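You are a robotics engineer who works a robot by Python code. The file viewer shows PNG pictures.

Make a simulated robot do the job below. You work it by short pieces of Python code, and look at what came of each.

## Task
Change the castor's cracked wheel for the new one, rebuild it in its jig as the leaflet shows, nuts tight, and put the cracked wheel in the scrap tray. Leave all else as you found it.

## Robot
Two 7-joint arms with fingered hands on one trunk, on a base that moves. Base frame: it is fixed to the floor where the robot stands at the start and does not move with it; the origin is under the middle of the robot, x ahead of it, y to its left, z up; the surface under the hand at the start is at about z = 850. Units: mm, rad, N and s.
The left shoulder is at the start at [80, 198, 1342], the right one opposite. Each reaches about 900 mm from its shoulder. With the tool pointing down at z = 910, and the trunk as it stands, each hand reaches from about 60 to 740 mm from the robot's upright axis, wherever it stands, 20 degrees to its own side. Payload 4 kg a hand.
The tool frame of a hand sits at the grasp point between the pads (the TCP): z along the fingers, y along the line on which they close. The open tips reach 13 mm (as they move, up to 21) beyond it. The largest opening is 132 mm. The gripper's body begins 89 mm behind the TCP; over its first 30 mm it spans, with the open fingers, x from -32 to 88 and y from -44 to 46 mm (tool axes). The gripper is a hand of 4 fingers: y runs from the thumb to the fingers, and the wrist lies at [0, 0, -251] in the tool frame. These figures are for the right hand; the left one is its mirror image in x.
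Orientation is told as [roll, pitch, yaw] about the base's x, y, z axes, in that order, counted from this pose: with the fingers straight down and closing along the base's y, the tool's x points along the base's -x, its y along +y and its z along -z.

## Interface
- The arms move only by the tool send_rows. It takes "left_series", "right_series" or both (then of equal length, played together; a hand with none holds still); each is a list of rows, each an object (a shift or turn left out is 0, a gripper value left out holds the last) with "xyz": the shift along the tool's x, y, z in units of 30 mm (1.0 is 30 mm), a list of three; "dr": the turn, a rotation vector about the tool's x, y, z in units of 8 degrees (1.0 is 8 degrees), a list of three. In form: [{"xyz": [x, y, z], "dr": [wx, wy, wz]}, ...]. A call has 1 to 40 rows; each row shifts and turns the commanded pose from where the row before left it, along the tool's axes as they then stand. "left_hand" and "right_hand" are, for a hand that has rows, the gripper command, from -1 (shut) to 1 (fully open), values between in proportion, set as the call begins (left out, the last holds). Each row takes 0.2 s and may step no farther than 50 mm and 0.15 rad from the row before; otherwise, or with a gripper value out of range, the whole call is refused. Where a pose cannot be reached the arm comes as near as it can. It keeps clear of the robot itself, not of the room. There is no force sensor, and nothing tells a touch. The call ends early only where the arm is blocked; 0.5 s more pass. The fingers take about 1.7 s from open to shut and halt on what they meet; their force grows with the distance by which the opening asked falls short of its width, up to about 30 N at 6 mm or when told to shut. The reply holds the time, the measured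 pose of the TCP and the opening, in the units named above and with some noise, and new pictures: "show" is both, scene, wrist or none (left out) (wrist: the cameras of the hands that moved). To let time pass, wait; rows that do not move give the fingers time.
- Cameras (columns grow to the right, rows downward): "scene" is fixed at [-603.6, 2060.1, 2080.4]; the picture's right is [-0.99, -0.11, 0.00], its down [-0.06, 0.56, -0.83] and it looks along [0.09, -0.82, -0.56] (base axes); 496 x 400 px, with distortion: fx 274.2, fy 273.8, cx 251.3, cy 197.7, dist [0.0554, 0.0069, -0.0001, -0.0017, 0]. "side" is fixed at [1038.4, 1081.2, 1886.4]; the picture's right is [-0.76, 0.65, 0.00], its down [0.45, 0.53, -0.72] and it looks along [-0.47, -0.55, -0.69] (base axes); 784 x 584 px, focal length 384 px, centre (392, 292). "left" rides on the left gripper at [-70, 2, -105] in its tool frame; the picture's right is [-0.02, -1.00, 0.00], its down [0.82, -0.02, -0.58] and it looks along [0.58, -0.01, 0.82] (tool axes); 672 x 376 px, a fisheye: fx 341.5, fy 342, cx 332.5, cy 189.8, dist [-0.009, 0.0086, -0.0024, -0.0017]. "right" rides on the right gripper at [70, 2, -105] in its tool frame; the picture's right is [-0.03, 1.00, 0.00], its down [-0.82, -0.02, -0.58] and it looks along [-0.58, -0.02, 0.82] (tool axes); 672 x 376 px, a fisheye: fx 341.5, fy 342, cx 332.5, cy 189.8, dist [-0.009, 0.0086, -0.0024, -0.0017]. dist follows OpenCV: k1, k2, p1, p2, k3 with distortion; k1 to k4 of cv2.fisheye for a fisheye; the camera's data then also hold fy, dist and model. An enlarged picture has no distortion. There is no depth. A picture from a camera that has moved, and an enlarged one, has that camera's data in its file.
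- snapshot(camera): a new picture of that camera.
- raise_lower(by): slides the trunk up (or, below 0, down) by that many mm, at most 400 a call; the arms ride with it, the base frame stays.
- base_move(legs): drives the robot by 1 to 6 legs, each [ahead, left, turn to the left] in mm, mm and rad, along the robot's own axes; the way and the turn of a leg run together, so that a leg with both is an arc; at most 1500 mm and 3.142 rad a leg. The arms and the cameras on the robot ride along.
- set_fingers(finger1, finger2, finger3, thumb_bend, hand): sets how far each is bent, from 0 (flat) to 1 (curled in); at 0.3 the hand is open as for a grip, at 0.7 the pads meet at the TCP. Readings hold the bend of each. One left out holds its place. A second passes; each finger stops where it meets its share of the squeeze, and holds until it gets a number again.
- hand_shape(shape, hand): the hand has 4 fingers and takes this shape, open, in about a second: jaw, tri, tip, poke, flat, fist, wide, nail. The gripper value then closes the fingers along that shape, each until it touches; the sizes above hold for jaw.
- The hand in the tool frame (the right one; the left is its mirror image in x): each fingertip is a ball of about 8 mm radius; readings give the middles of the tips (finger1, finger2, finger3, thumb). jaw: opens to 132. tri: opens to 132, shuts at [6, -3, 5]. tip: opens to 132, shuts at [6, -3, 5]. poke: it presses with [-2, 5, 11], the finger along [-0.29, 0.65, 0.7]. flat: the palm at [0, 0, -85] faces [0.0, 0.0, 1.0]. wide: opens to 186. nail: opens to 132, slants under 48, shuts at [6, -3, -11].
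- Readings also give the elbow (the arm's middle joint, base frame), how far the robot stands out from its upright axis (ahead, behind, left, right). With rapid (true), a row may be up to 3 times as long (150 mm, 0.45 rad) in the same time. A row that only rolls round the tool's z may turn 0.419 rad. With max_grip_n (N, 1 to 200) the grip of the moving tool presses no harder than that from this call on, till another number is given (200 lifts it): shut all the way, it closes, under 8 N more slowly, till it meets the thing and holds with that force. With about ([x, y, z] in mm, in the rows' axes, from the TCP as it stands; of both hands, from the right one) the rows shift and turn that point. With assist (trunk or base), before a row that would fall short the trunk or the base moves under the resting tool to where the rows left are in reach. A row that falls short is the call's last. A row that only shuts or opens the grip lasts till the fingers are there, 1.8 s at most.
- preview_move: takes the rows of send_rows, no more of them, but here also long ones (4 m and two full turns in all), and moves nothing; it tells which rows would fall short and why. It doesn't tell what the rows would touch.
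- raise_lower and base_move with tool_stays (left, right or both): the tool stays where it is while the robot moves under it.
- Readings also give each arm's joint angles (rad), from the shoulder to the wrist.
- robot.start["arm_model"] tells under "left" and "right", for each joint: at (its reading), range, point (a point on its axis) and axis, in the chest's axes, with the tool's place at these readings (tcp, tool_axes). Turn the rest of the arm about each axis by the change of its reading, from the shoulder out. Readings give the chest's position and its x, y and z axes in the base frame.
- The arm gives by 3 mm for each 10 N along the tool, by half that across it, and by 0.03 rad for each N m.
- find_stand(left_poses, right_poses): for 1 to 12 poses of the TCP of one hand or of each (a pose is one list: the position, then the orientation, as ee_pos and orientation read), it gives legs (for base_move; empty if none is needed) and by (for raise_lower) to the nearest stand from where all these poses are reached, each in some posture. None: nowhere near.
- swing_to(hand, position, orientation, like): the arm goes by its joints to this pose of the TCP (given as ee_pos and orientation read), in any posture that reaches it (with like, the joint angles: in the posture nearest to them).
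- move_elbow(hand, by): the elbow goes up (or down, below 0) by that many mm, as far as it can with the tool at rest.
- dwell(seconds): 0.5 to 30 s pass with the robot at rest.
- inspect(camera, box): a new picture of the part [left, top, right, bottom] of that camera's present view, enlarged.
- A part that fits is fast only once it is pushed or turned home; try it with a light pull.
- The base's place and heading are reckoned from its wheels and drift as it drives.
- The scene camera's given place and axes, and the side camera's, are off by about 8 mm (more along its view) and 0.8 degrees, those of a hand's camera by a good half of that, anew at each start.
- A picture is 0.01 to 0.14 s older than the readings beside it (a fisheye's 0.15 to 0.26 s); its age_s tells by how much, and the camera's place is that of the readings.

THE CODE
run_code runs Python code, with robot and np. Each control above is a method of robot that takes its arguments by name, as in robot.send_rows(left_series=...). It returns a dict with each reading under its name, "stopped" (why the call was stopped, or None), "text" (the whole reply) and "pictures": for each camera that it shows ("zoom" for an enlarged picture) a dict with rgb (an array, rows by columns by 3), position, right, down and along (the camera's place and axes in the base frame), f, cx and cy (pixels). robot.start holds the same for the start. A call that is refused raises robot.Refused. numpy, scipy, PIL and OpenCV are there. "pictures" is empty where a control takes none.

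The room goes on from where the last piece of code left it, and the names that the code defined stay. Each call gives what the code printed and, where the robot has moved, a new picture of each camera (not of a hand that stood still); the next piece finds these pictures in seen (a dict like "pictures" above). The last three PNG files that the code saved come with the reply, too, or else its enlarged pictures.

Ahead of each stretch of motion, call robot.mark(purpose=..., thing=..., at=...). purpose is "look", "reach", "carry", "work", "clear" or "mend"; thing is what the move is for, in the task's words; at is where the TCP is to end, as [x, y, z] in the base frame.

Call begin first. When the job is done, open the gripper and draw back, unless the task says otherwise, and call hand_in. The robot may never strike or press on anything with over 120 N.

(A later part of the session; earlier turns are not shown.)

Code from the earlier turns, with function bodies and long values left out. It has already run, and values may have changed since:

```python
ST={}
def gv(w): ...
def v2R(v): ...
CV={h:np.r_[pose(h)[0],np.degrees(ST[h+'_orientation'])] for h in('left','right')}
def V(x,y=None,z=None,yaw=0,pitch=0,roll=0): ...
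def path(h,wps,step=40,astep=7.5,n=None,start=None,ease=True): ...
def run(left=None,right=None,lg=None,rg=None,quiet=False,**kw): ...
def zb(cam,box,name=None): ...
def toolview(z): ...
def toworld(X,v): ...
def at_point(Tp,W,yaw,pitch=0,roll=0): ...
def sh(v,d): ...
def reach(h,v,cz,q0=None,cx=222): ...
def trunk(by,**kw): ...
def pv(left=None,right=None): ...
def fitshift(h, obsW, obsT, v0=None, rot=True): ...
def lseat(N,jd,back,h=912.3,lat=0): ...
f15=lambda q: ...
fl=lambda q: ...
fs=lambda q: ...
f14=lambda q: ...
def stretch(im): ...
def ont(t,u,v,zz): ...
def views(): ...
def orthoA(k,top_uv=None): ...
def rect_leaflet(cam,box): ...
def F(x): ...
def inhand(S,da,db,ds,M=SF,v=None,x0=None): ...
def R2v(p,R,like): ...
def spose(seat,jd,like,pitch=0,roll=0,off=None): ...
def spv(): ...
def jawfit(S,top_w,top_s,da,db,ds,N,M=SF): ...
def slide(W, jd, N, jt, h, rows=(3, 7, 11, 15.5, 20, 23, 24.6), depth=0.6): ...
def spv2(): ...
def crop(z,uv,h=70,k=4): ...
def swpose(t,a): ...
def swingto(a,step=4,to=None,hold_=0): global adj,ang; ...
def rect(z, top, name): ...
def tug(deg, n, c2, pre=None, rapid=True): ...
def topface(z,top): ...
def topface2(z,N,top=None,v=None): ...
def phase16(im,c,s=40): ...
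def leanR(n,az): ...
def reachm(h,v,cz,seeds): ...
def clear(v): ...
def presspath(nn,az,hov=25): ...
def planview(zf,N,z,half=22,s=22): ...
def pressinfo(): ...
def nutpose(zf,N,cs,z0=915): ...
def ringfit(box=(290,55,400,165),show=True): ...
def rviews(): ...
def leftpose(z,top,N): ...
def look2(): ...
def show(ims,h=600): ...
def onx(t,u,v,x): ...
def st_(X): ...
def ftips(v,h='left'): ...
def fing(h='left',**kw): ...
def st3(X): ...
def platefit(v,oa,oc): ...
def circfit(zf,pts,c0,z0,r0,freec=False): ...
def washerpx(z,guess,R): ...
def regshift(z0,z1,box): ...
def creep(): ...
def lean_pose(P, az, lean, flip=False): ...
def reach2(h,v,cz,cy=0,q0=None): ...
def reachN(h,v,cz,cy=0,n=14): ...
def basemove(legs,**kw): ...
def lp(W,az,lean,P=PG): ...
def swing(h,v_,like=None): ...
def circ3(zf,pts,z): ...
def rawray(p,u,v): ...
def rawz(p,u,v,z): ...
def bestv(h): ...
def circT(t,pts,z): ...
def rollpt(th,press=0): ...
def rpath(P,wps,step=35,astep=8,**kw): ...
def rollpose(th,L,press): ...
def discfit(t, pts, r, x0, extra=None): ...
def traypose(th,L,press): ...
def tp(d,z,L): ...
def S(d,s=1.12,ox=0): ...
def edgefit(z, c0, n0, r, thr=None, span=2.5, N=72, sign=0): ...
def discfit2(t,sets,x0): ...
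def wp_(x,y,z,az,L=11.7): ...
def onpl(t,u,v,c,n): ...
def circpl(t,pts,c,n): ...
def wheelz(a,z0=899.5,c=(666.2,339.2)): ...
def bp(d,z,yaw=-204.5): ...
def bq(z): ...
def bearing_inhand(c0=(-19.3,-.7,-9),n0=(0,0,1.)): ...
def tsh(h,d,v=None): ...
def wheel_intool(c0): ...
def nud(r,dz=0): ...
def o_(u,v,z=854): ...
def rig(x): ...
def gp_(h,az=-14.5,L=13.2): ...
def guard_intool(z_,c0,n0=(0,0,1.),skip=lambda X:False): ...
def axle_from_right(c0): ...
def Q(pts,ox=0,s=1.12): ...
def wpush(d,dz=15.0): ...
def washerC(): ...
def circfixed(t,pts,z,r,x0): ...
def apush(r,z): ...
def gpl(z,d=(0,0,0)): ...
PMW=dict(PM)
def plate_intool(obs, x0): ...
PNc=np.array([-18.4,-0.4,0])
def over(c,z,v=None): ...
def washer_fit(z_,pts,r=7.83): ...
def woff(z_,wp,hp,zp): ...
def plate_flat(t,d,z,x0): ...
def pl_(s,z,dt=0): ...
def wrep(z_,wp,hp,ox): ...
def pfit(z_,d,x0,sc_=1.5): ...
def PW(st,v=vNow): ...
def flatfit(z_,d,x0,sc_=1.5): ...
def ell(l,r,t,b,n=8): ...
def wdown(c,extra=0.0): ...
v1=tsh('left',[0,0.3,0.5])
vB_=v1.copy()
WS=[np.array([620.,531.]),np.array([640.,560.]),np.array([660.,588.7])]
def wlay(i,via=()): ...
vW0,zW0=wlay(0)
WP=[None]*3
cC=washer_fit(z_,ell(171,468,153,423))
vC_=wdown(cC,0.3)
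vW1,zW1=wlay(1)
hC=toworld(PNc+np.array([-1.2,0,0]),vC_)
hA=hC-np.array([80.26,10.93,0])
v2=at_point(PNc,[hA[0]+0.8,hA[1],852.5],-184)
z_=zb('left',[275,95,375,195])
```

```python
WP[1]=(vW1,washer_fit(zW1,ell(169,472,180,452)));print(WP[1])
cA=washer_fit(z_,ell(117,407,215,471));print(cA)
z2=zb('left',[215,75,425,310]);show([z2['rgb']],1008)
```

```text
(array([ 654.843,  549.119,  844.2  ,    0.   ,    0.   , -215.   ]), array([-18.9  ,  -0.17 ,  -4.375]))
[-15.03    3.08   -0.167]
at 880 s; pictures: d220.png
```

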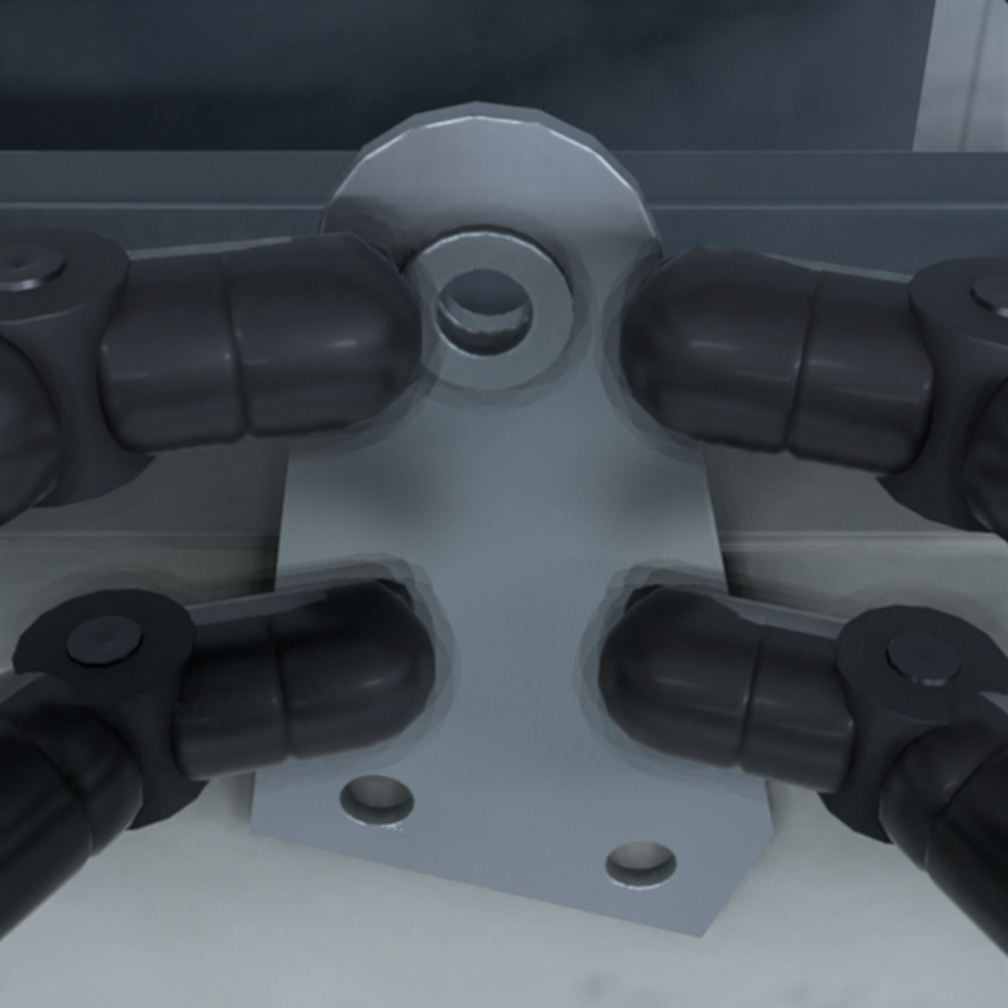

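```python
PMW['hB']=np.array([67.6,-15.2,0]);PMW['hC']=np.array([79.3,16.5,0]);PMW['hA']=np.zeros(3)
xP,RP=pfit(z2,{'t0':(477,117),'hB':(377,800),'hC':(641,865),'p1':(251,831),'p2':(702,936),'p3':(774,833)},[-17,3,1,0,0,0])
t=toolview(z2)
for q in [(200,534),(270,534),(730,533),(800,533)]:
    e_=ont(t,q[0]/1.5,q[1]/1.5,xP[2]+3);print(e_.round(1),(RP.T@(e_-xP[:3])).round(1))
vNow=CV['left'].copy();PLcmd=(toworld(xP[:3],vNow),v2R(vNow)@RP);print(PLcmd)
```

```text
plate in tool [-17.19   3.2    0.7   -0.    -0.88  -1.42] res 0.36
[13.4 32.9  3.7] [ 29.9 -30.5  -2.5]
[13.2 25.7  3.7] [ 29.9 -23.2  -2.5]
[ 11.6 -21.9   3.7] [29.4 24.4 -2.5]
[ 11.4 -29.1   3.7] [29.4 31.6 -2.5]
(array([488.75 , 643.009, 851.803]), array([[ 0.999,  0.045,  0.015],
       [-0.045,  0.999, -0.001],
       [-0.015, -0.   ,  1.   ]]))
at 880 s; pictures: none, as the robot has not moved
```

```python
vA_=wdown(cA,-0.6)
z_=zb('left',[275,95,375,195]);show([z_['rgb']],672)
```

```text
880.6 l cmd [ 509.2  641.3  847.8    0.     0.  -184. ] err [-3.04 -1.8   2.83 -0.23  0.11  0.3 ] camerr [-0.98 -0.78  1.81 -0.17 -0.02  0.24] w 15.3 q [1.147, 0.093, 1.072, 0.611, 0.785, -2.211, -1.995] chestz 1277.6
at 881 s; pictures: scene, left, side, d221.png
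```

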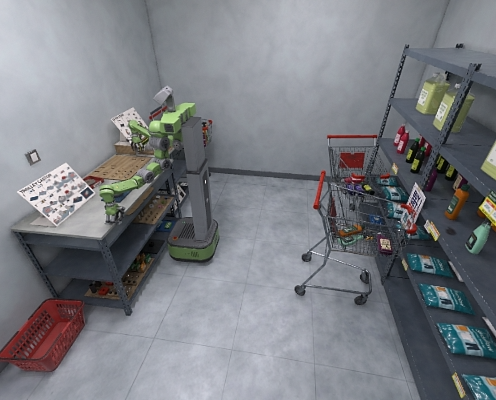

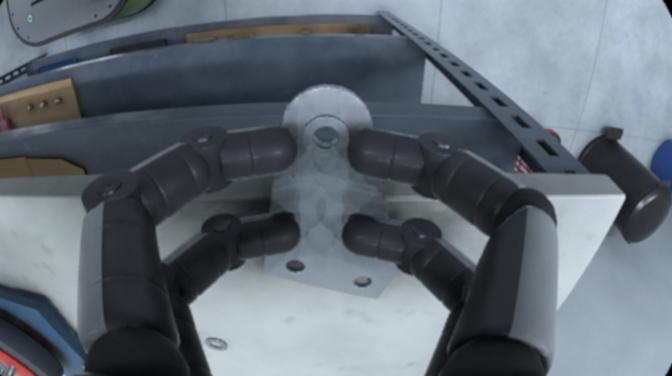

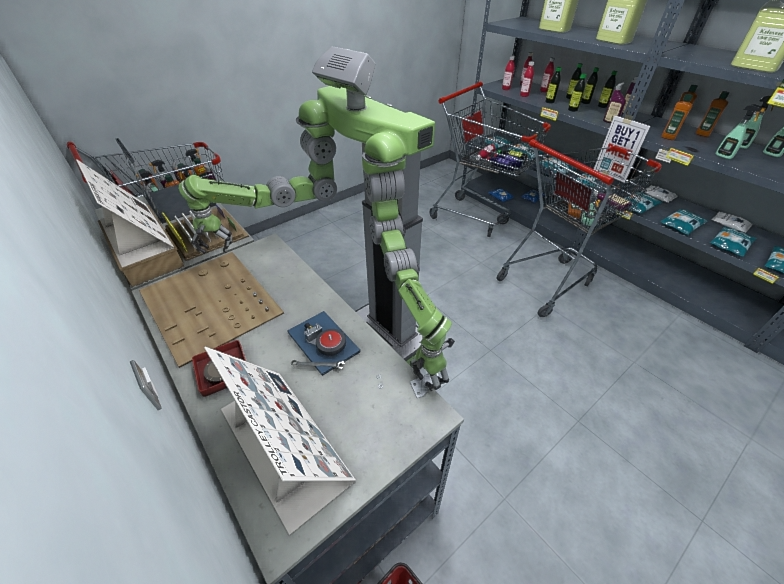

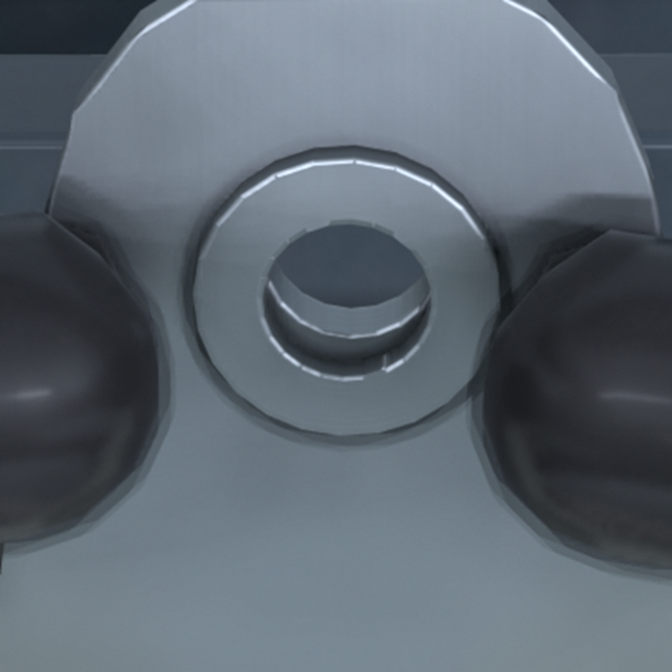

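```python
cA=washer_fit(z_,ell(195,499,161,434));print(cA)
vA_=over(PNc+0.7*(np.r_[cA[:2],0]-PNc),CV['left'][2]-(cA[2]+5.3))
run(left=[vA_]*3)
z1=zb('left',[275,95,375,195])
run(left=[vA_]*3,lg=-1,quiet=True)
print(ST['left_fingertips'])
z_=zb('left',[275,95,375,195]);show([z1['rgb'],z_['rgb']],672)
```

```text
[-19.74   -1.52   -3.875]
881.4 l cmd [ 508.4  642.1  846.3    0.     0.  -184. ] err [-0.76 -1.94  3.56 -0.23  0.11  0.3 ] camerr [ 0.37 -1.6   1.51 -0.31  0.11  0.38] w 15.4 q [1.148, 0.096, 1.066, 0.611, 0.784, -2.206, -1.998] chestz 1277.7
[[-18.6, 11.9, -10.7], [17.5, 5.9, -11.8], [18.1, -6.8, -11.9], [-17.7, -13.2, -11.0]]
at 883 s; pictures: scene, left, side, d222.png
```

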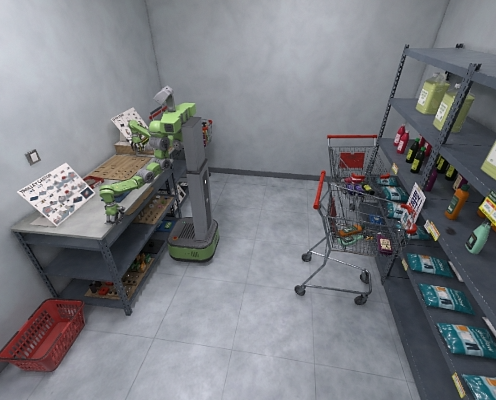

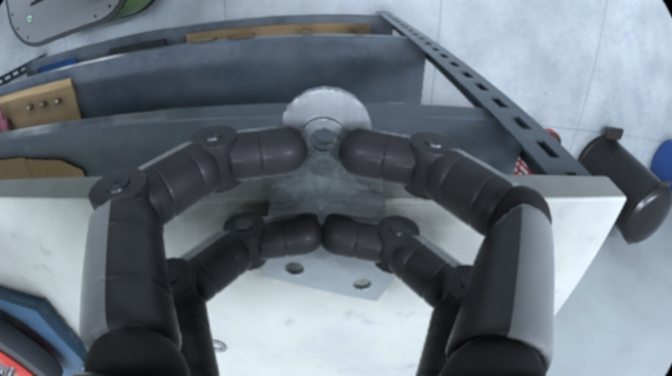

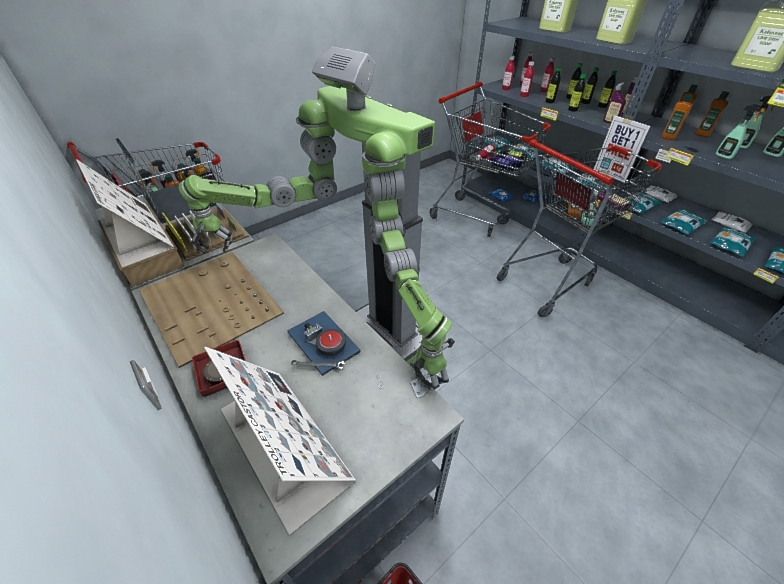

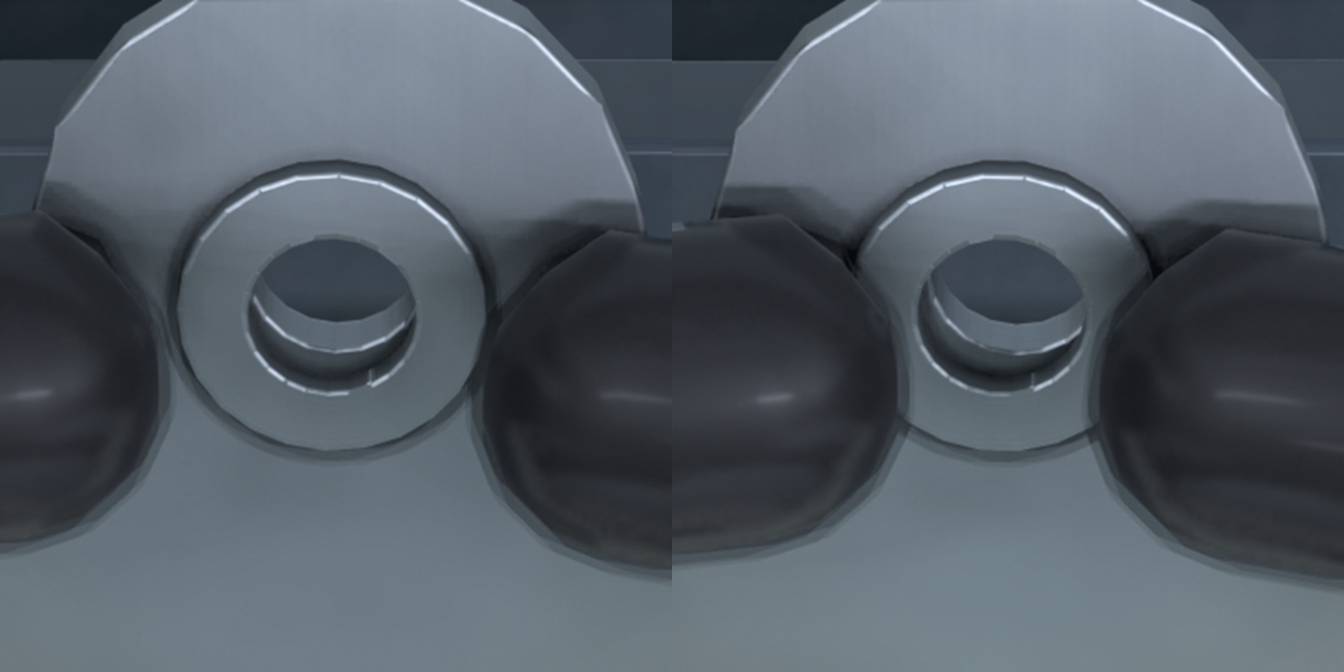

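```python
robot.mark(purpose='carry',thing='washer A to the bench, until the plate is on',at=[675,578,845])
run(left=[sh(vA_,[0,0,2]),sh(vA_,[3,0,5]),sh(vA_,[14,-1,7]),sh(vA_,[30,-2,8])],quiet=True)
vW2,zW2=wlay(2,via=[sh(vA_,[80,-14,10])])
show([zW2['rgb']],672)
```

```text
at 888 s; pictures: scene, left, side, d223.png
```

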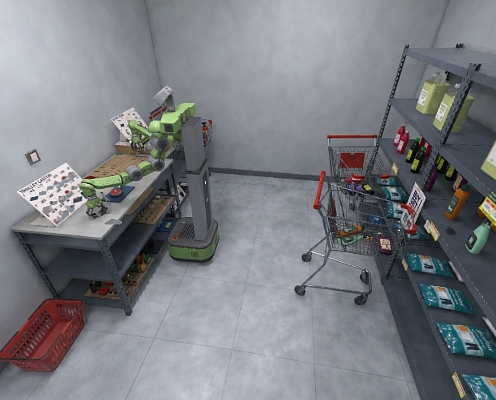

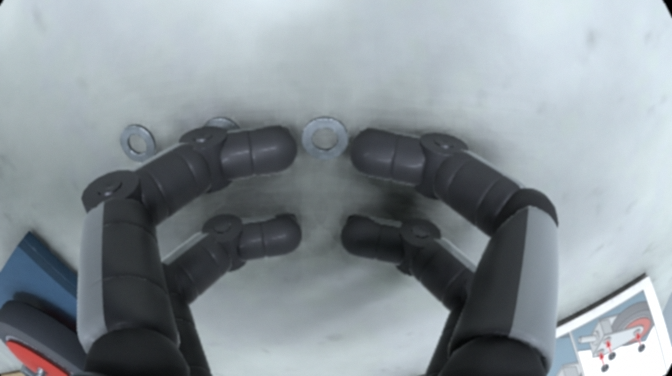

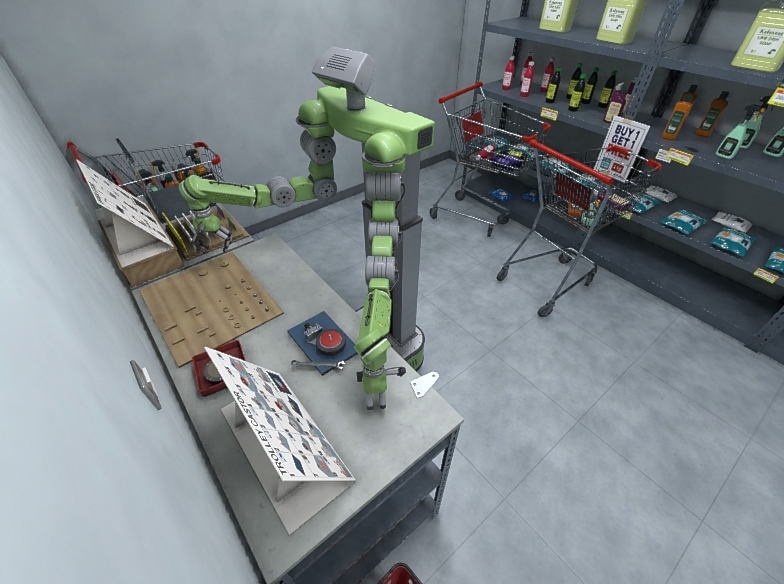

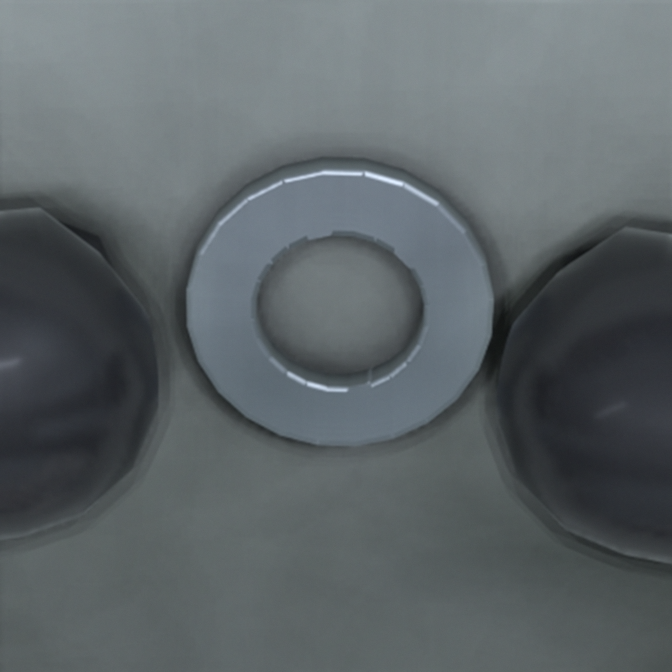

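```python
WP[2]=(vW2,washer_fit(zW2,ell(189,492,173,445)));print(WP[2])
hp=PLcmd[0]+PLcmd[1]@np.array([35.0,0,0])
vH=V(hp[0],hp[1],872,-182.6);print(vH)
robot.mark(purpose='reach',thing='upper plate',at=[float(hp[0]),float(hp[1]),853])
run(left=[sh(vW2,[0,0,8]),sh(vW2,[-6,3,22])],max_grip_n=16,quiet=True)
run(left=path('left',[sh(vH,[30,-12,5]),vH],step=30),lg=gv(84))
fing('left',finger1=0.53,thumb_bend=0.53,finger2=0.0,finger3=0.0)
print(ST['left_bend'])
z_=zb('left',[215,25,425,260]);show([z_['rgb']],1008)
```

```text
(array([ 674.843,  577.819,  844.2  ,    0.   ,    0.   , -215.   ]), array([-19.14,  -1.2 ,  -4.  ]))
[ 523.71   641.437  872.       0.       0.    -182.6  ]
890.8 l cmd [ 523.7  641.4  872.     0.     0.  -182.6] err [-1.41 -2.54  2.1   0.11  0.23  0.05] camerr [ 0.29 -2.25  1.2   0.17  0.16 -0.09] w 83.5 q [1.121, 0.12, 1.138, 0.538, 0.815, -2.253, -1.922] chestz 1277.6
  892.1 left [[-17.9, 36.7, 5.8], [17.9, 80.9, -2.4], [17.9, -81.4, -2.2], [-17.5, -36.4, 4.7]] err [-1.7 -2.6  2.   0.1  0.1  0. ]
[0.53, 0.24, 0.24, 0.52]
at 892 s; pictures: scene, left, side, d224.png
```

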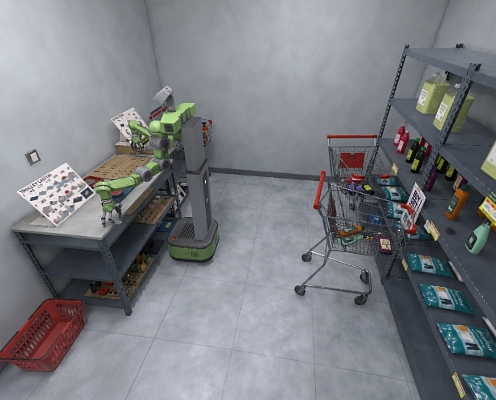

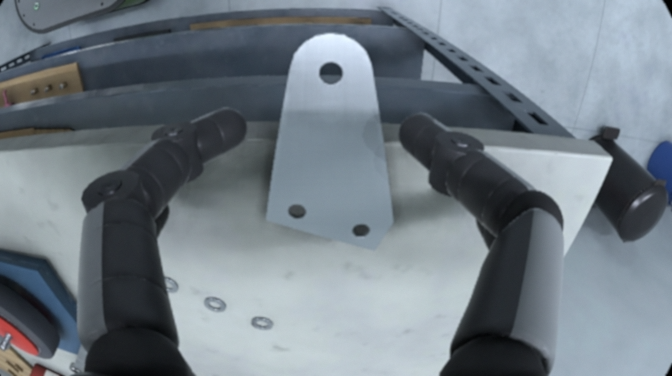

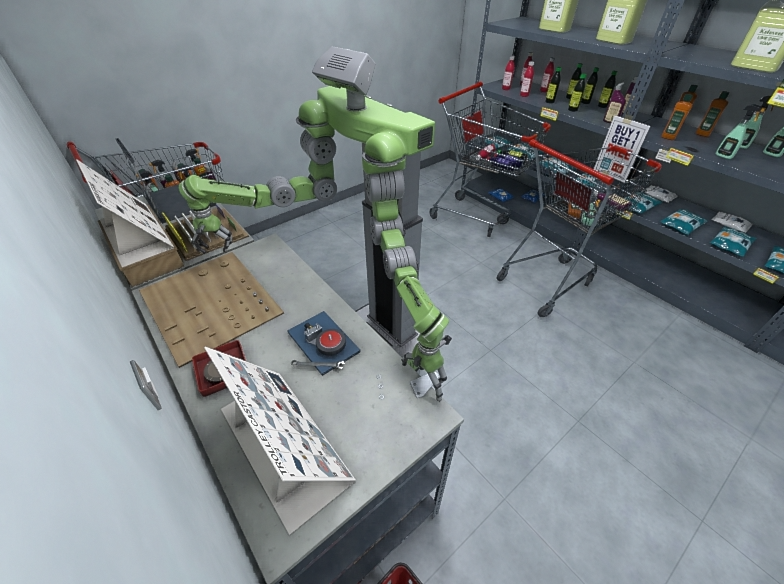

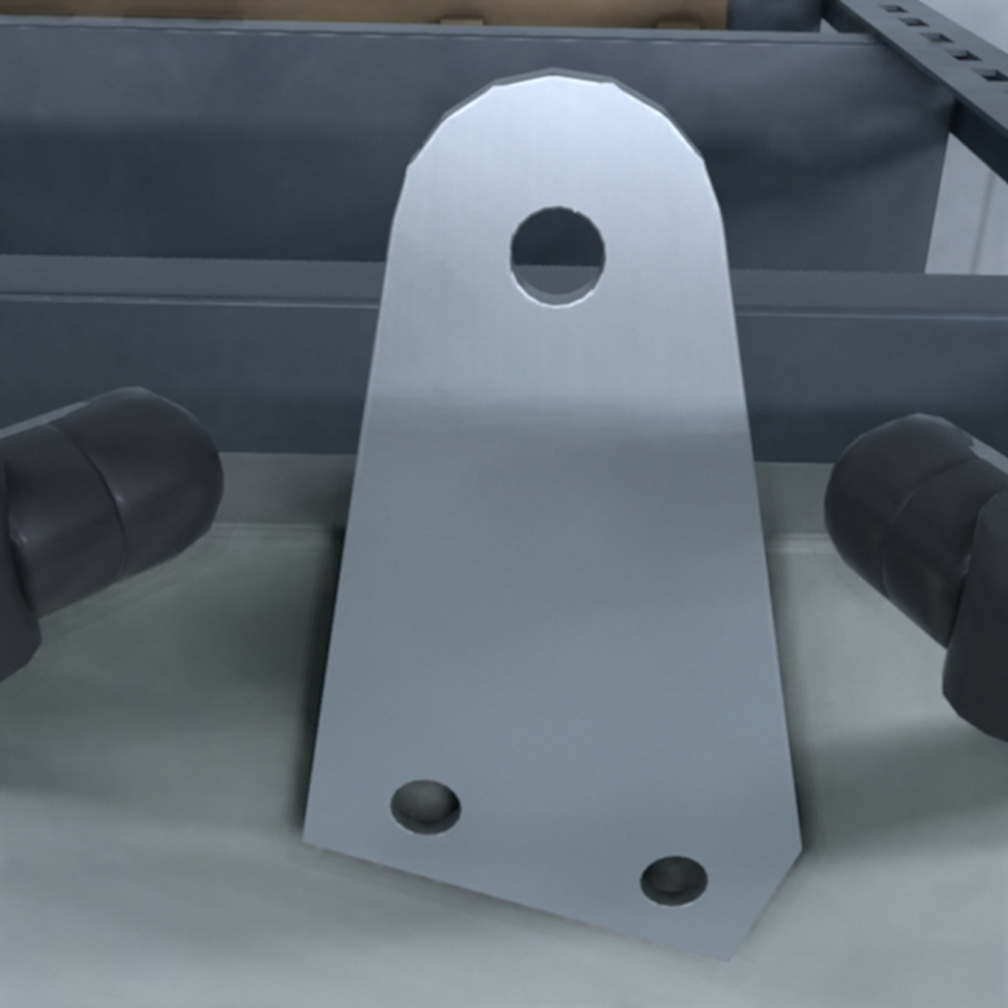

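```python
xP,RP=pfit(z_,{'hA':(558,257),'t0':(553,76),'hB':(426,807),'hC':(674,881),'p1':(303,840),'p2':(726,962),'p3':(802,849)},[-35,0,20,0,0,0])
t=toolview(z_)
for q in [(240,523),(330,525),(780,533),(820,534)]:
    e_=ont(t,q[0]/1.5,q[1]/1.5,xP[2]+3);print(e_.round(1),(RP.T@(e_-xP[:3])).round(1))
vNow=CV['left'].copy()
g_=xP[:3]+RP@np.array([34.5,0,-3.0]);print('target in tool',g_)
vG=tsh('left',[g_[0],g_[1],g_[2]-4.5]);vG[5]-=xP[5];print(vG)
```

```text
plate in tool [-35.71  -2.36  19.71   0.01  -0.57  -0.24] res 0.47
[-5.3 31.4 22.7] [ 30.3 -33.9  -2.7]
[-5.4 21.6 22.7] [ 30.3 -24.1  -2.7]
[ -5.9 -27.8  22.7] [30.  25.3 -2.7]
[ -5.9 -32.2  22.7] [30.  29.7 -2.7]
target in tool [-1.247 -2.51  23.051]
[ 522.579  644.     853.449    0.       0.    -182.358]
at 892 s; pictures: none, as the robot has not moved
```

```python
run(left=path('left',[sh(vG,[0,0,8]),sh(vG,[0,0,4])],step=4)+[sh(vG,[0,0,4])]*2)
print(ST['left_fingertips'],ST['left_bend'])
z_=zb('left',[215,40,425,275]);show([z_['rgb']],1008)
```

```text
894.0 l cmd [ 522.6  644.   857.4    0.     0.  -182.4] err [-1.58 -2.6   3.55  0.17  0.    0.32] camerr [-0.47 -0.52  2.07  0.13 -0.06  0.33] w 52.5 q [1.126, 0.136, 1.093, 0.541, 0.785, -2.21, -1.944] chestz 1277.6
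[[-17.9, 36.7, 5.8], [18.2, 103.9, -13.2], [18.5, -99.2, -9.0], [-17.3, -31.5, 2.6]] [0.53, 0.0, 0.05, 0.53]
at 894 s; pictures: scene, left, side, d225.png
```

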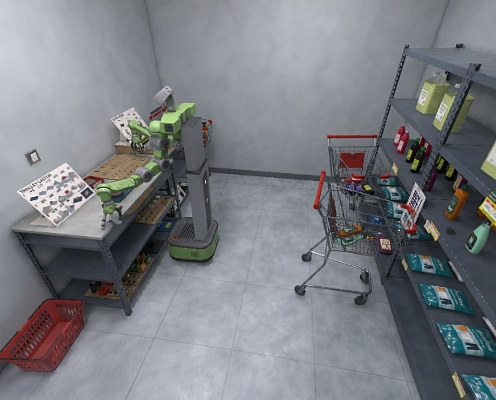

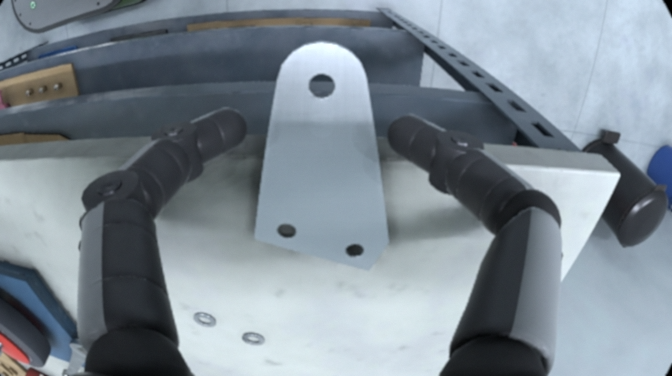

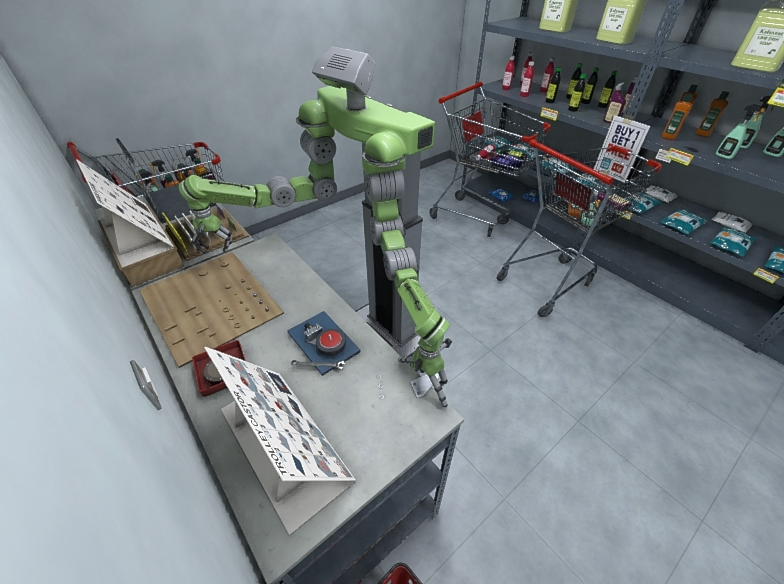

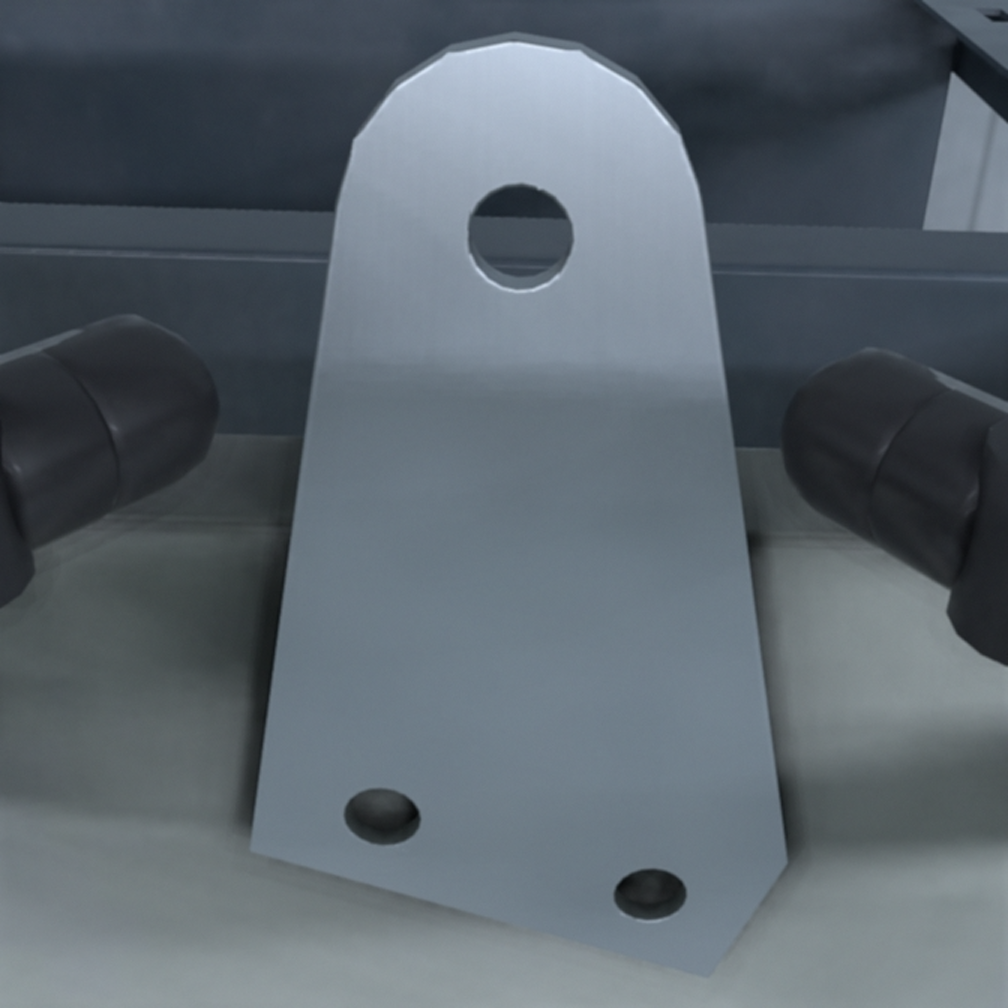

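```python
xP,RP=pfit(z_,{'hA':(521,237),'t0':(514,42),'hB':(382,816),'hC':(650,895),'p1':(250,851),'p2':(710,977),'p3':(789,860)},[-35,0,6,0,0,0])
fing('left',finger1=0.555,thumb_bend=0.555,finger2=0.1,finger3=0.12)
print(ST['left_bend'])
z_=zb('left',[215,40,425,275]);show([z_['rgb']],700)
```

```text
plate in tool [-34.76   0.73   6.78  -0.29  -0.39   0.11] res 0.36
  895.0 left [[-18.0, 33.1, 6.0], [18.6, 99.7, -9.6], [18.1, -92.9, -5.0], [-18.1, -27.1, 3.1]] err [-1.6 -2.5  3.5  0.2  0.   0.3]
[0.55, 0.03, 0.11, 0.56]
at 895 s; pictures: scene, left, side, d226.png
```

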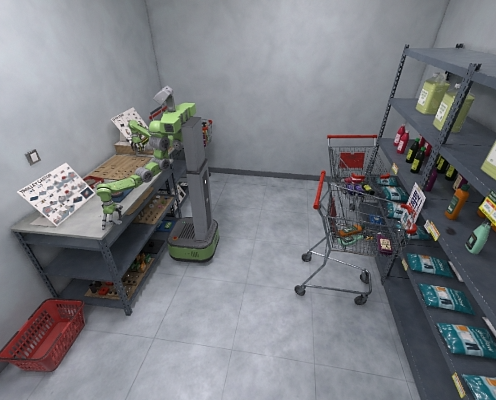

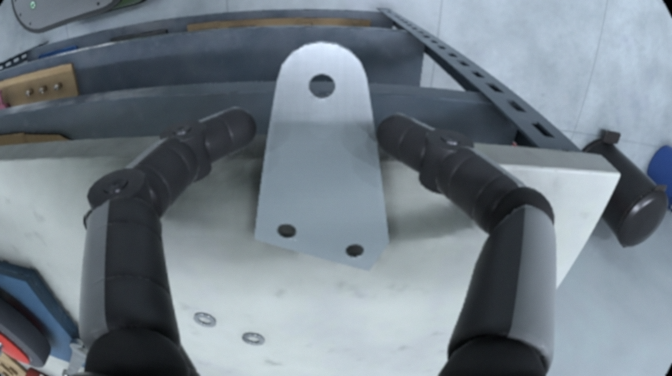

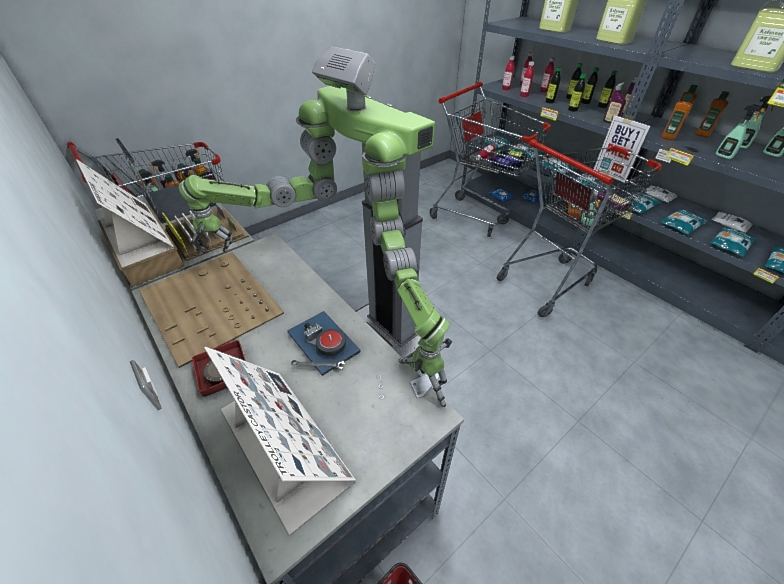

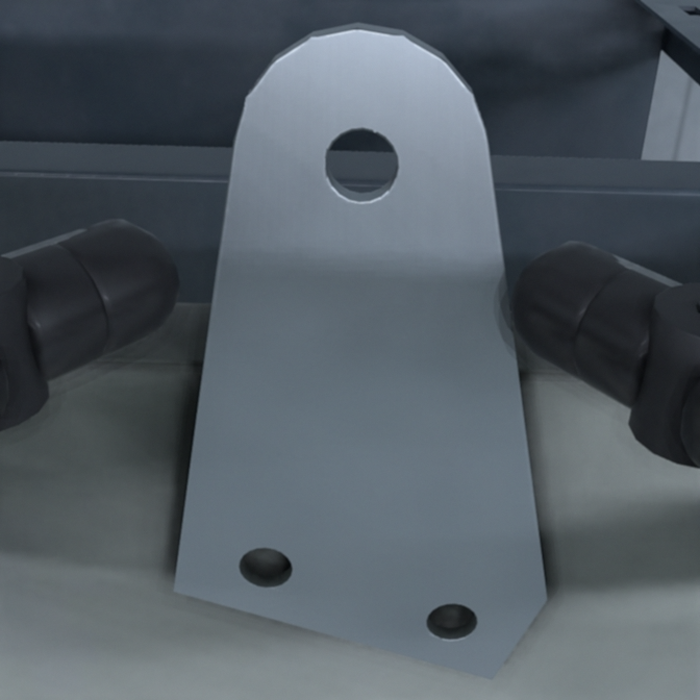

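```python
fing('left',finger1=0.555,thumb_bend=0.535,finger2=0.03,finger3=0.04)
v0_=tsh('left',[0,0.3,0])
run(left=[sh(v0_,[0,0,-2]),sh(v0_,[0,0,-4.3]),sh(v0_,[0,0,-5.6]),sh(v0_,[0,0,-5.6]),sh(v0_,[0,0,-5.6])])
print(ST['left_fingertips'],ST['left_bend'])
z_=zb('left',[215,40,425,285]);show([z_['rgb']],1008)
```

```text
896.1 left [[-18.0, 33.1, 6.0], [17.9, 101.0, -12.5], [17.7, -99.4, -9.4], [-18.3, -31.4, 2.6]] err [-1.5 -2.5  3.5  0.2  0.   0.3]
897.2 l cmd [ 522.6  643.7  851.8    0.     0.  -182.4] err [-0.27 -2.1   3.55  0.23  0.06  0.32] camerr [ 1.98  0.01  3.2   0.18 -0.04  0.26] w 48.8 q [1.124, 0.141, 1.073, 0.543, 0.775, -2.192, -1.955] chestz 1277.6
[[-18.0, 33.1, 6.0], [18.5, 100.9, -10.7], [17.7, -99.4, -9.4], [-18.3, -31.4, 2.6]] [0.55, 0.03, 0.04, 0.54]
at 897 s; pictures: scene, left, side, d227.png
```

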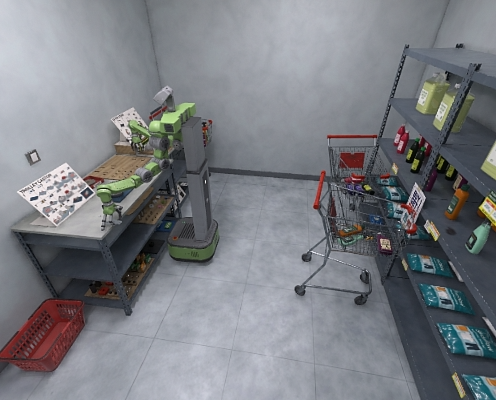

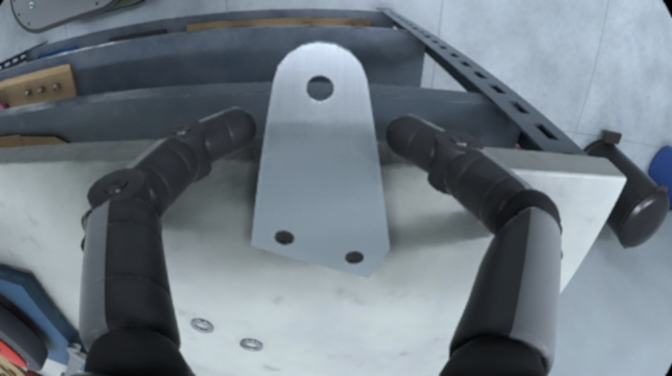

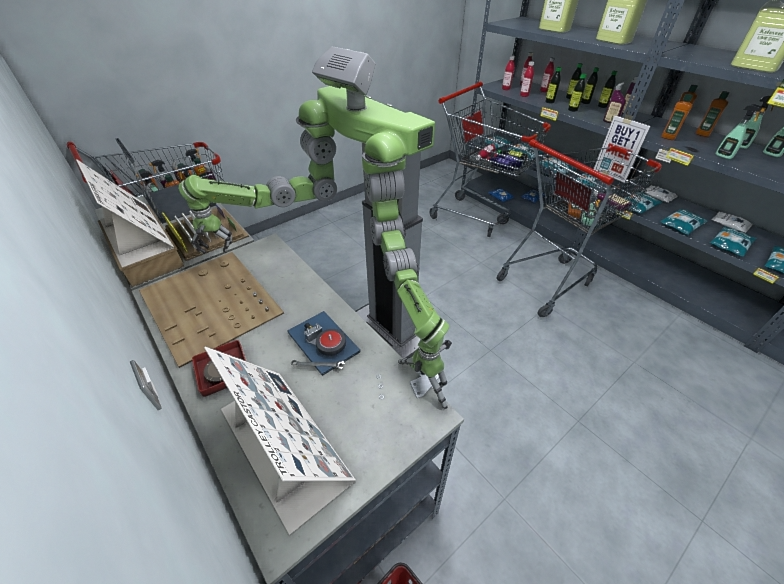

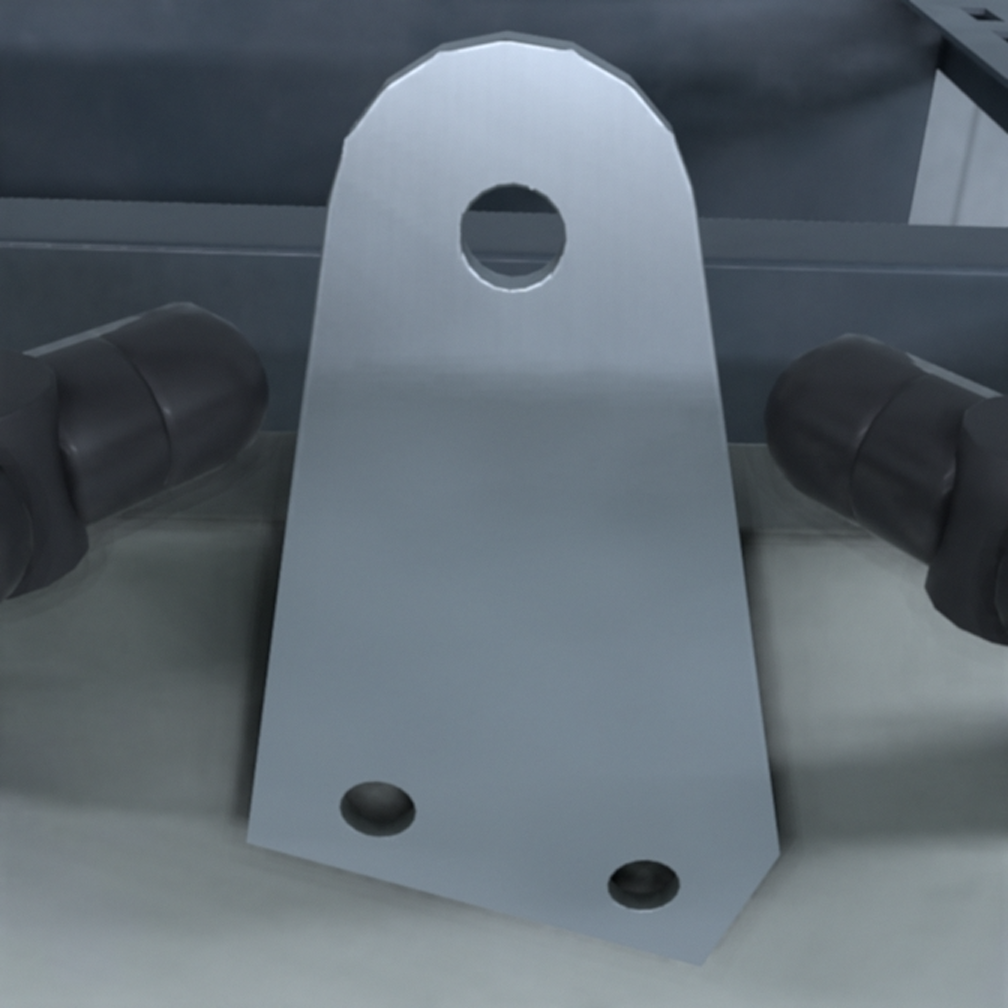

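```python
xP,RP=pfit(z_,{'hA':(513,237),'t0':(506,40),'hB':(378,809),'hC':(644,885),'p1':(247,841),'p2':(702,966),'p3':(780,854)},[-35,0,2,0,0,0])
for i in (0,3):
    print((RP.T@(np.array(ST['left_fingertips'][i])-xP[:3])).round(1))
```

```text
plate in tool [-35.86   1.13   0.8    0.14  -0.59   0.16] res 0.36
[ 18.  -31.9  -4.9]
[17.5 32.6 -1.7]
at 897 s; pictures: none, as the robot has not moved
```

```python
fing('left',finger1=0.578,thumb_bend=0.558)
fing('left',finger1=0.61,thumb_bend=0.60)
print(ST['left_bend'])
z_=zb('left',[215,40,425,285]);show([z_['rgb']],1008)
```

```text
898.1 left [[-18.2, 29.7, 5.6], [18.5, 100.9, -10.7], [17.7, -99.4, -9.4], [-18.0, -27.9, 3.4]] err [-0.4 -2.1  3.6  0.2  0.   0.3]
  899.5 left [[-19.4, 19.6, 4.3], [18.5, 100.9, -10.7], [17.7, -99.4, -9.4], [-16.9, -17.4, 0.2]] err [-0.7 -2.   1.9  0.2  0.1  0.3]
[0.63, 0.03, 0.04, 0.58]
at 900 s; pictures: scene, left, side, d228.png
```

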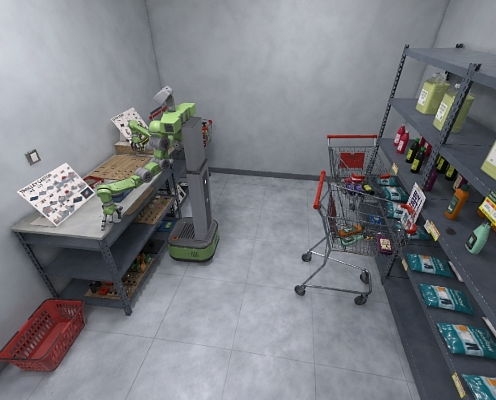

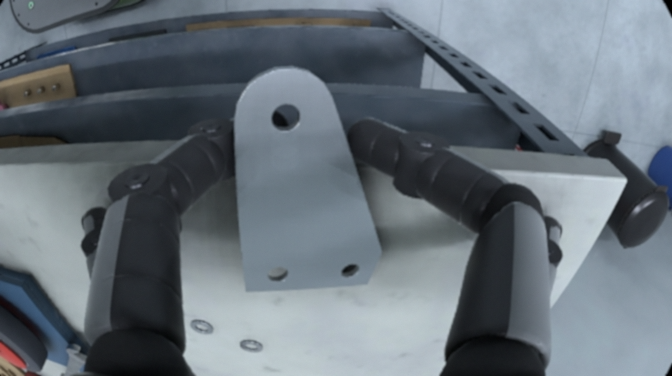

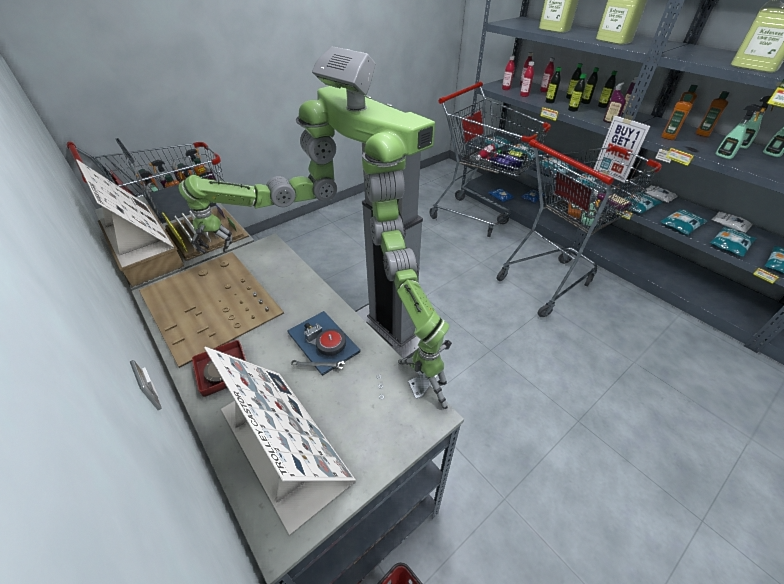

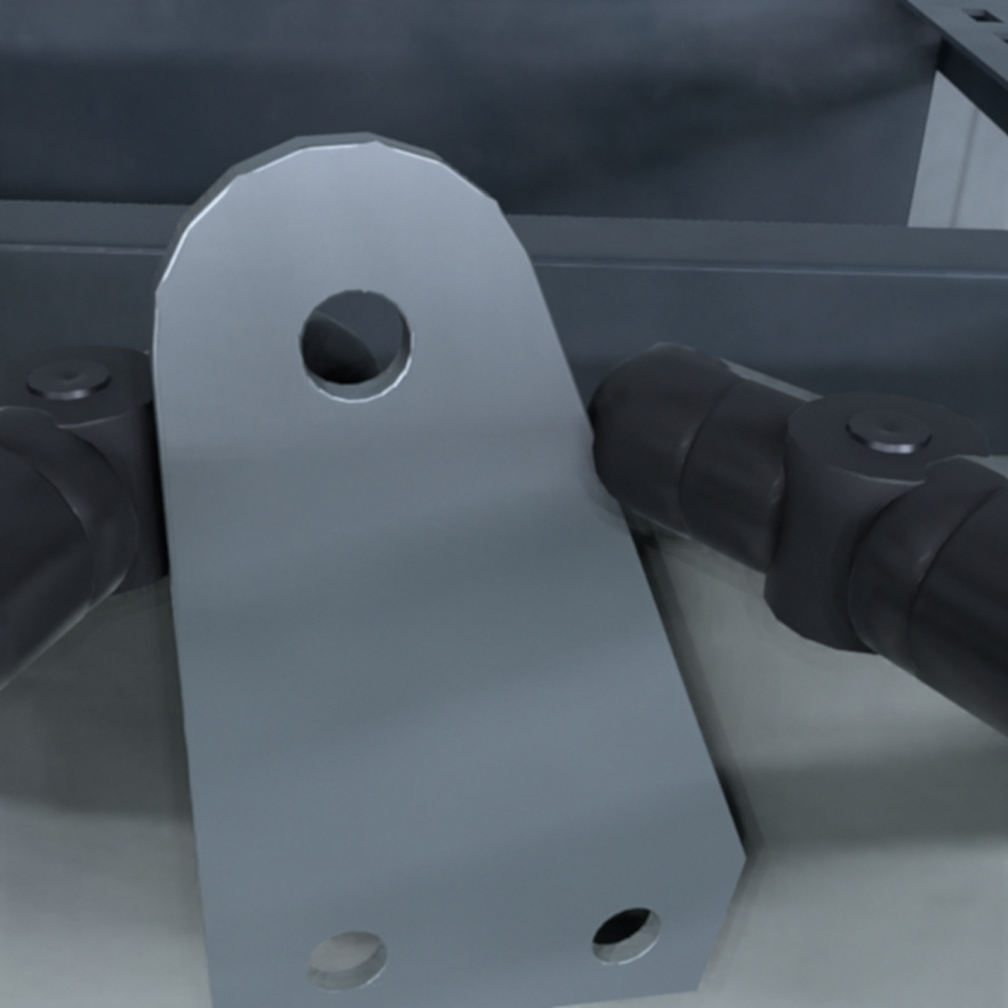

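```python
z_=zb('left',[195,55,425,305]);show([z_['rgb']],1008)
```

```text
at 900 s; pictures: d229.png
```

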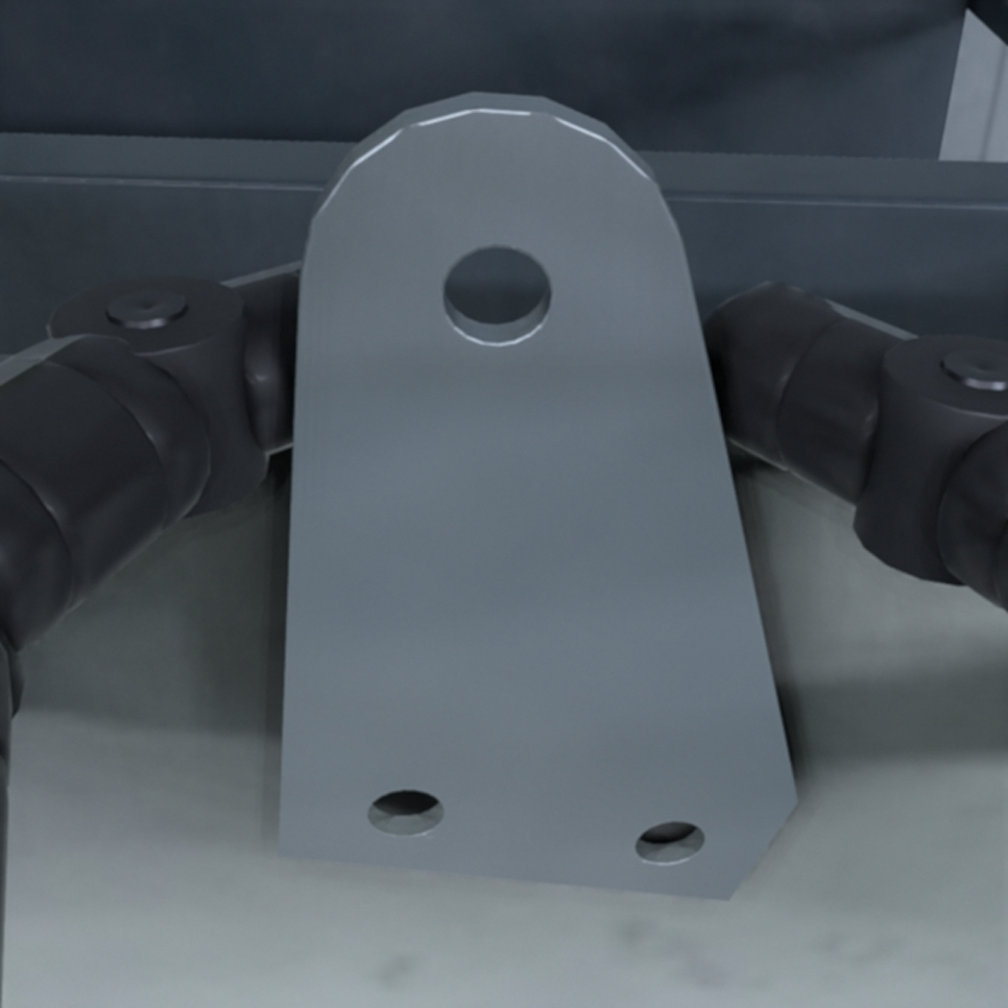

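```python
xP,RP=pfit(z_,{'hA':(498,296),'t0':(480,110),'hB':(406,813),'hC':(670,843),'p1':(279,855),'p2':(729,899),'p3':(798,799)},[-30,0,-10,0,-10,0])
for k_ in ('t0','hA','p1','p2','p3'): print(k_,(xP[:3]+RP@PMW[k_]).round(1))
print('COM',(xP[:3]+RP@np.array([42.7,1.5,0])).round(1))
print(ST['left_fingertips'])
```

```text
plate in tool [-29.69   5.36 -12.34  -7.26  -6.31  -1.89] res 0.36
t0 [-45.2   5.9 -14.1]
hA [-29.7   5.4 -12.3]
p1 [45.3 33.1 -8. ]
p2 [ 62.9 -23.1   1.2]
p3 [ 41.8 -30.   -0.1]
COM [12.7  2.5 -7.5]
[[-19.4, 19.6, 4.3], [18.5, 100.9, -10.7], [17.7, -99.4, -9.4], [-16.9, -17.4, 0.2]]
at 900 s; pictures: none, as the robot has not moved
```

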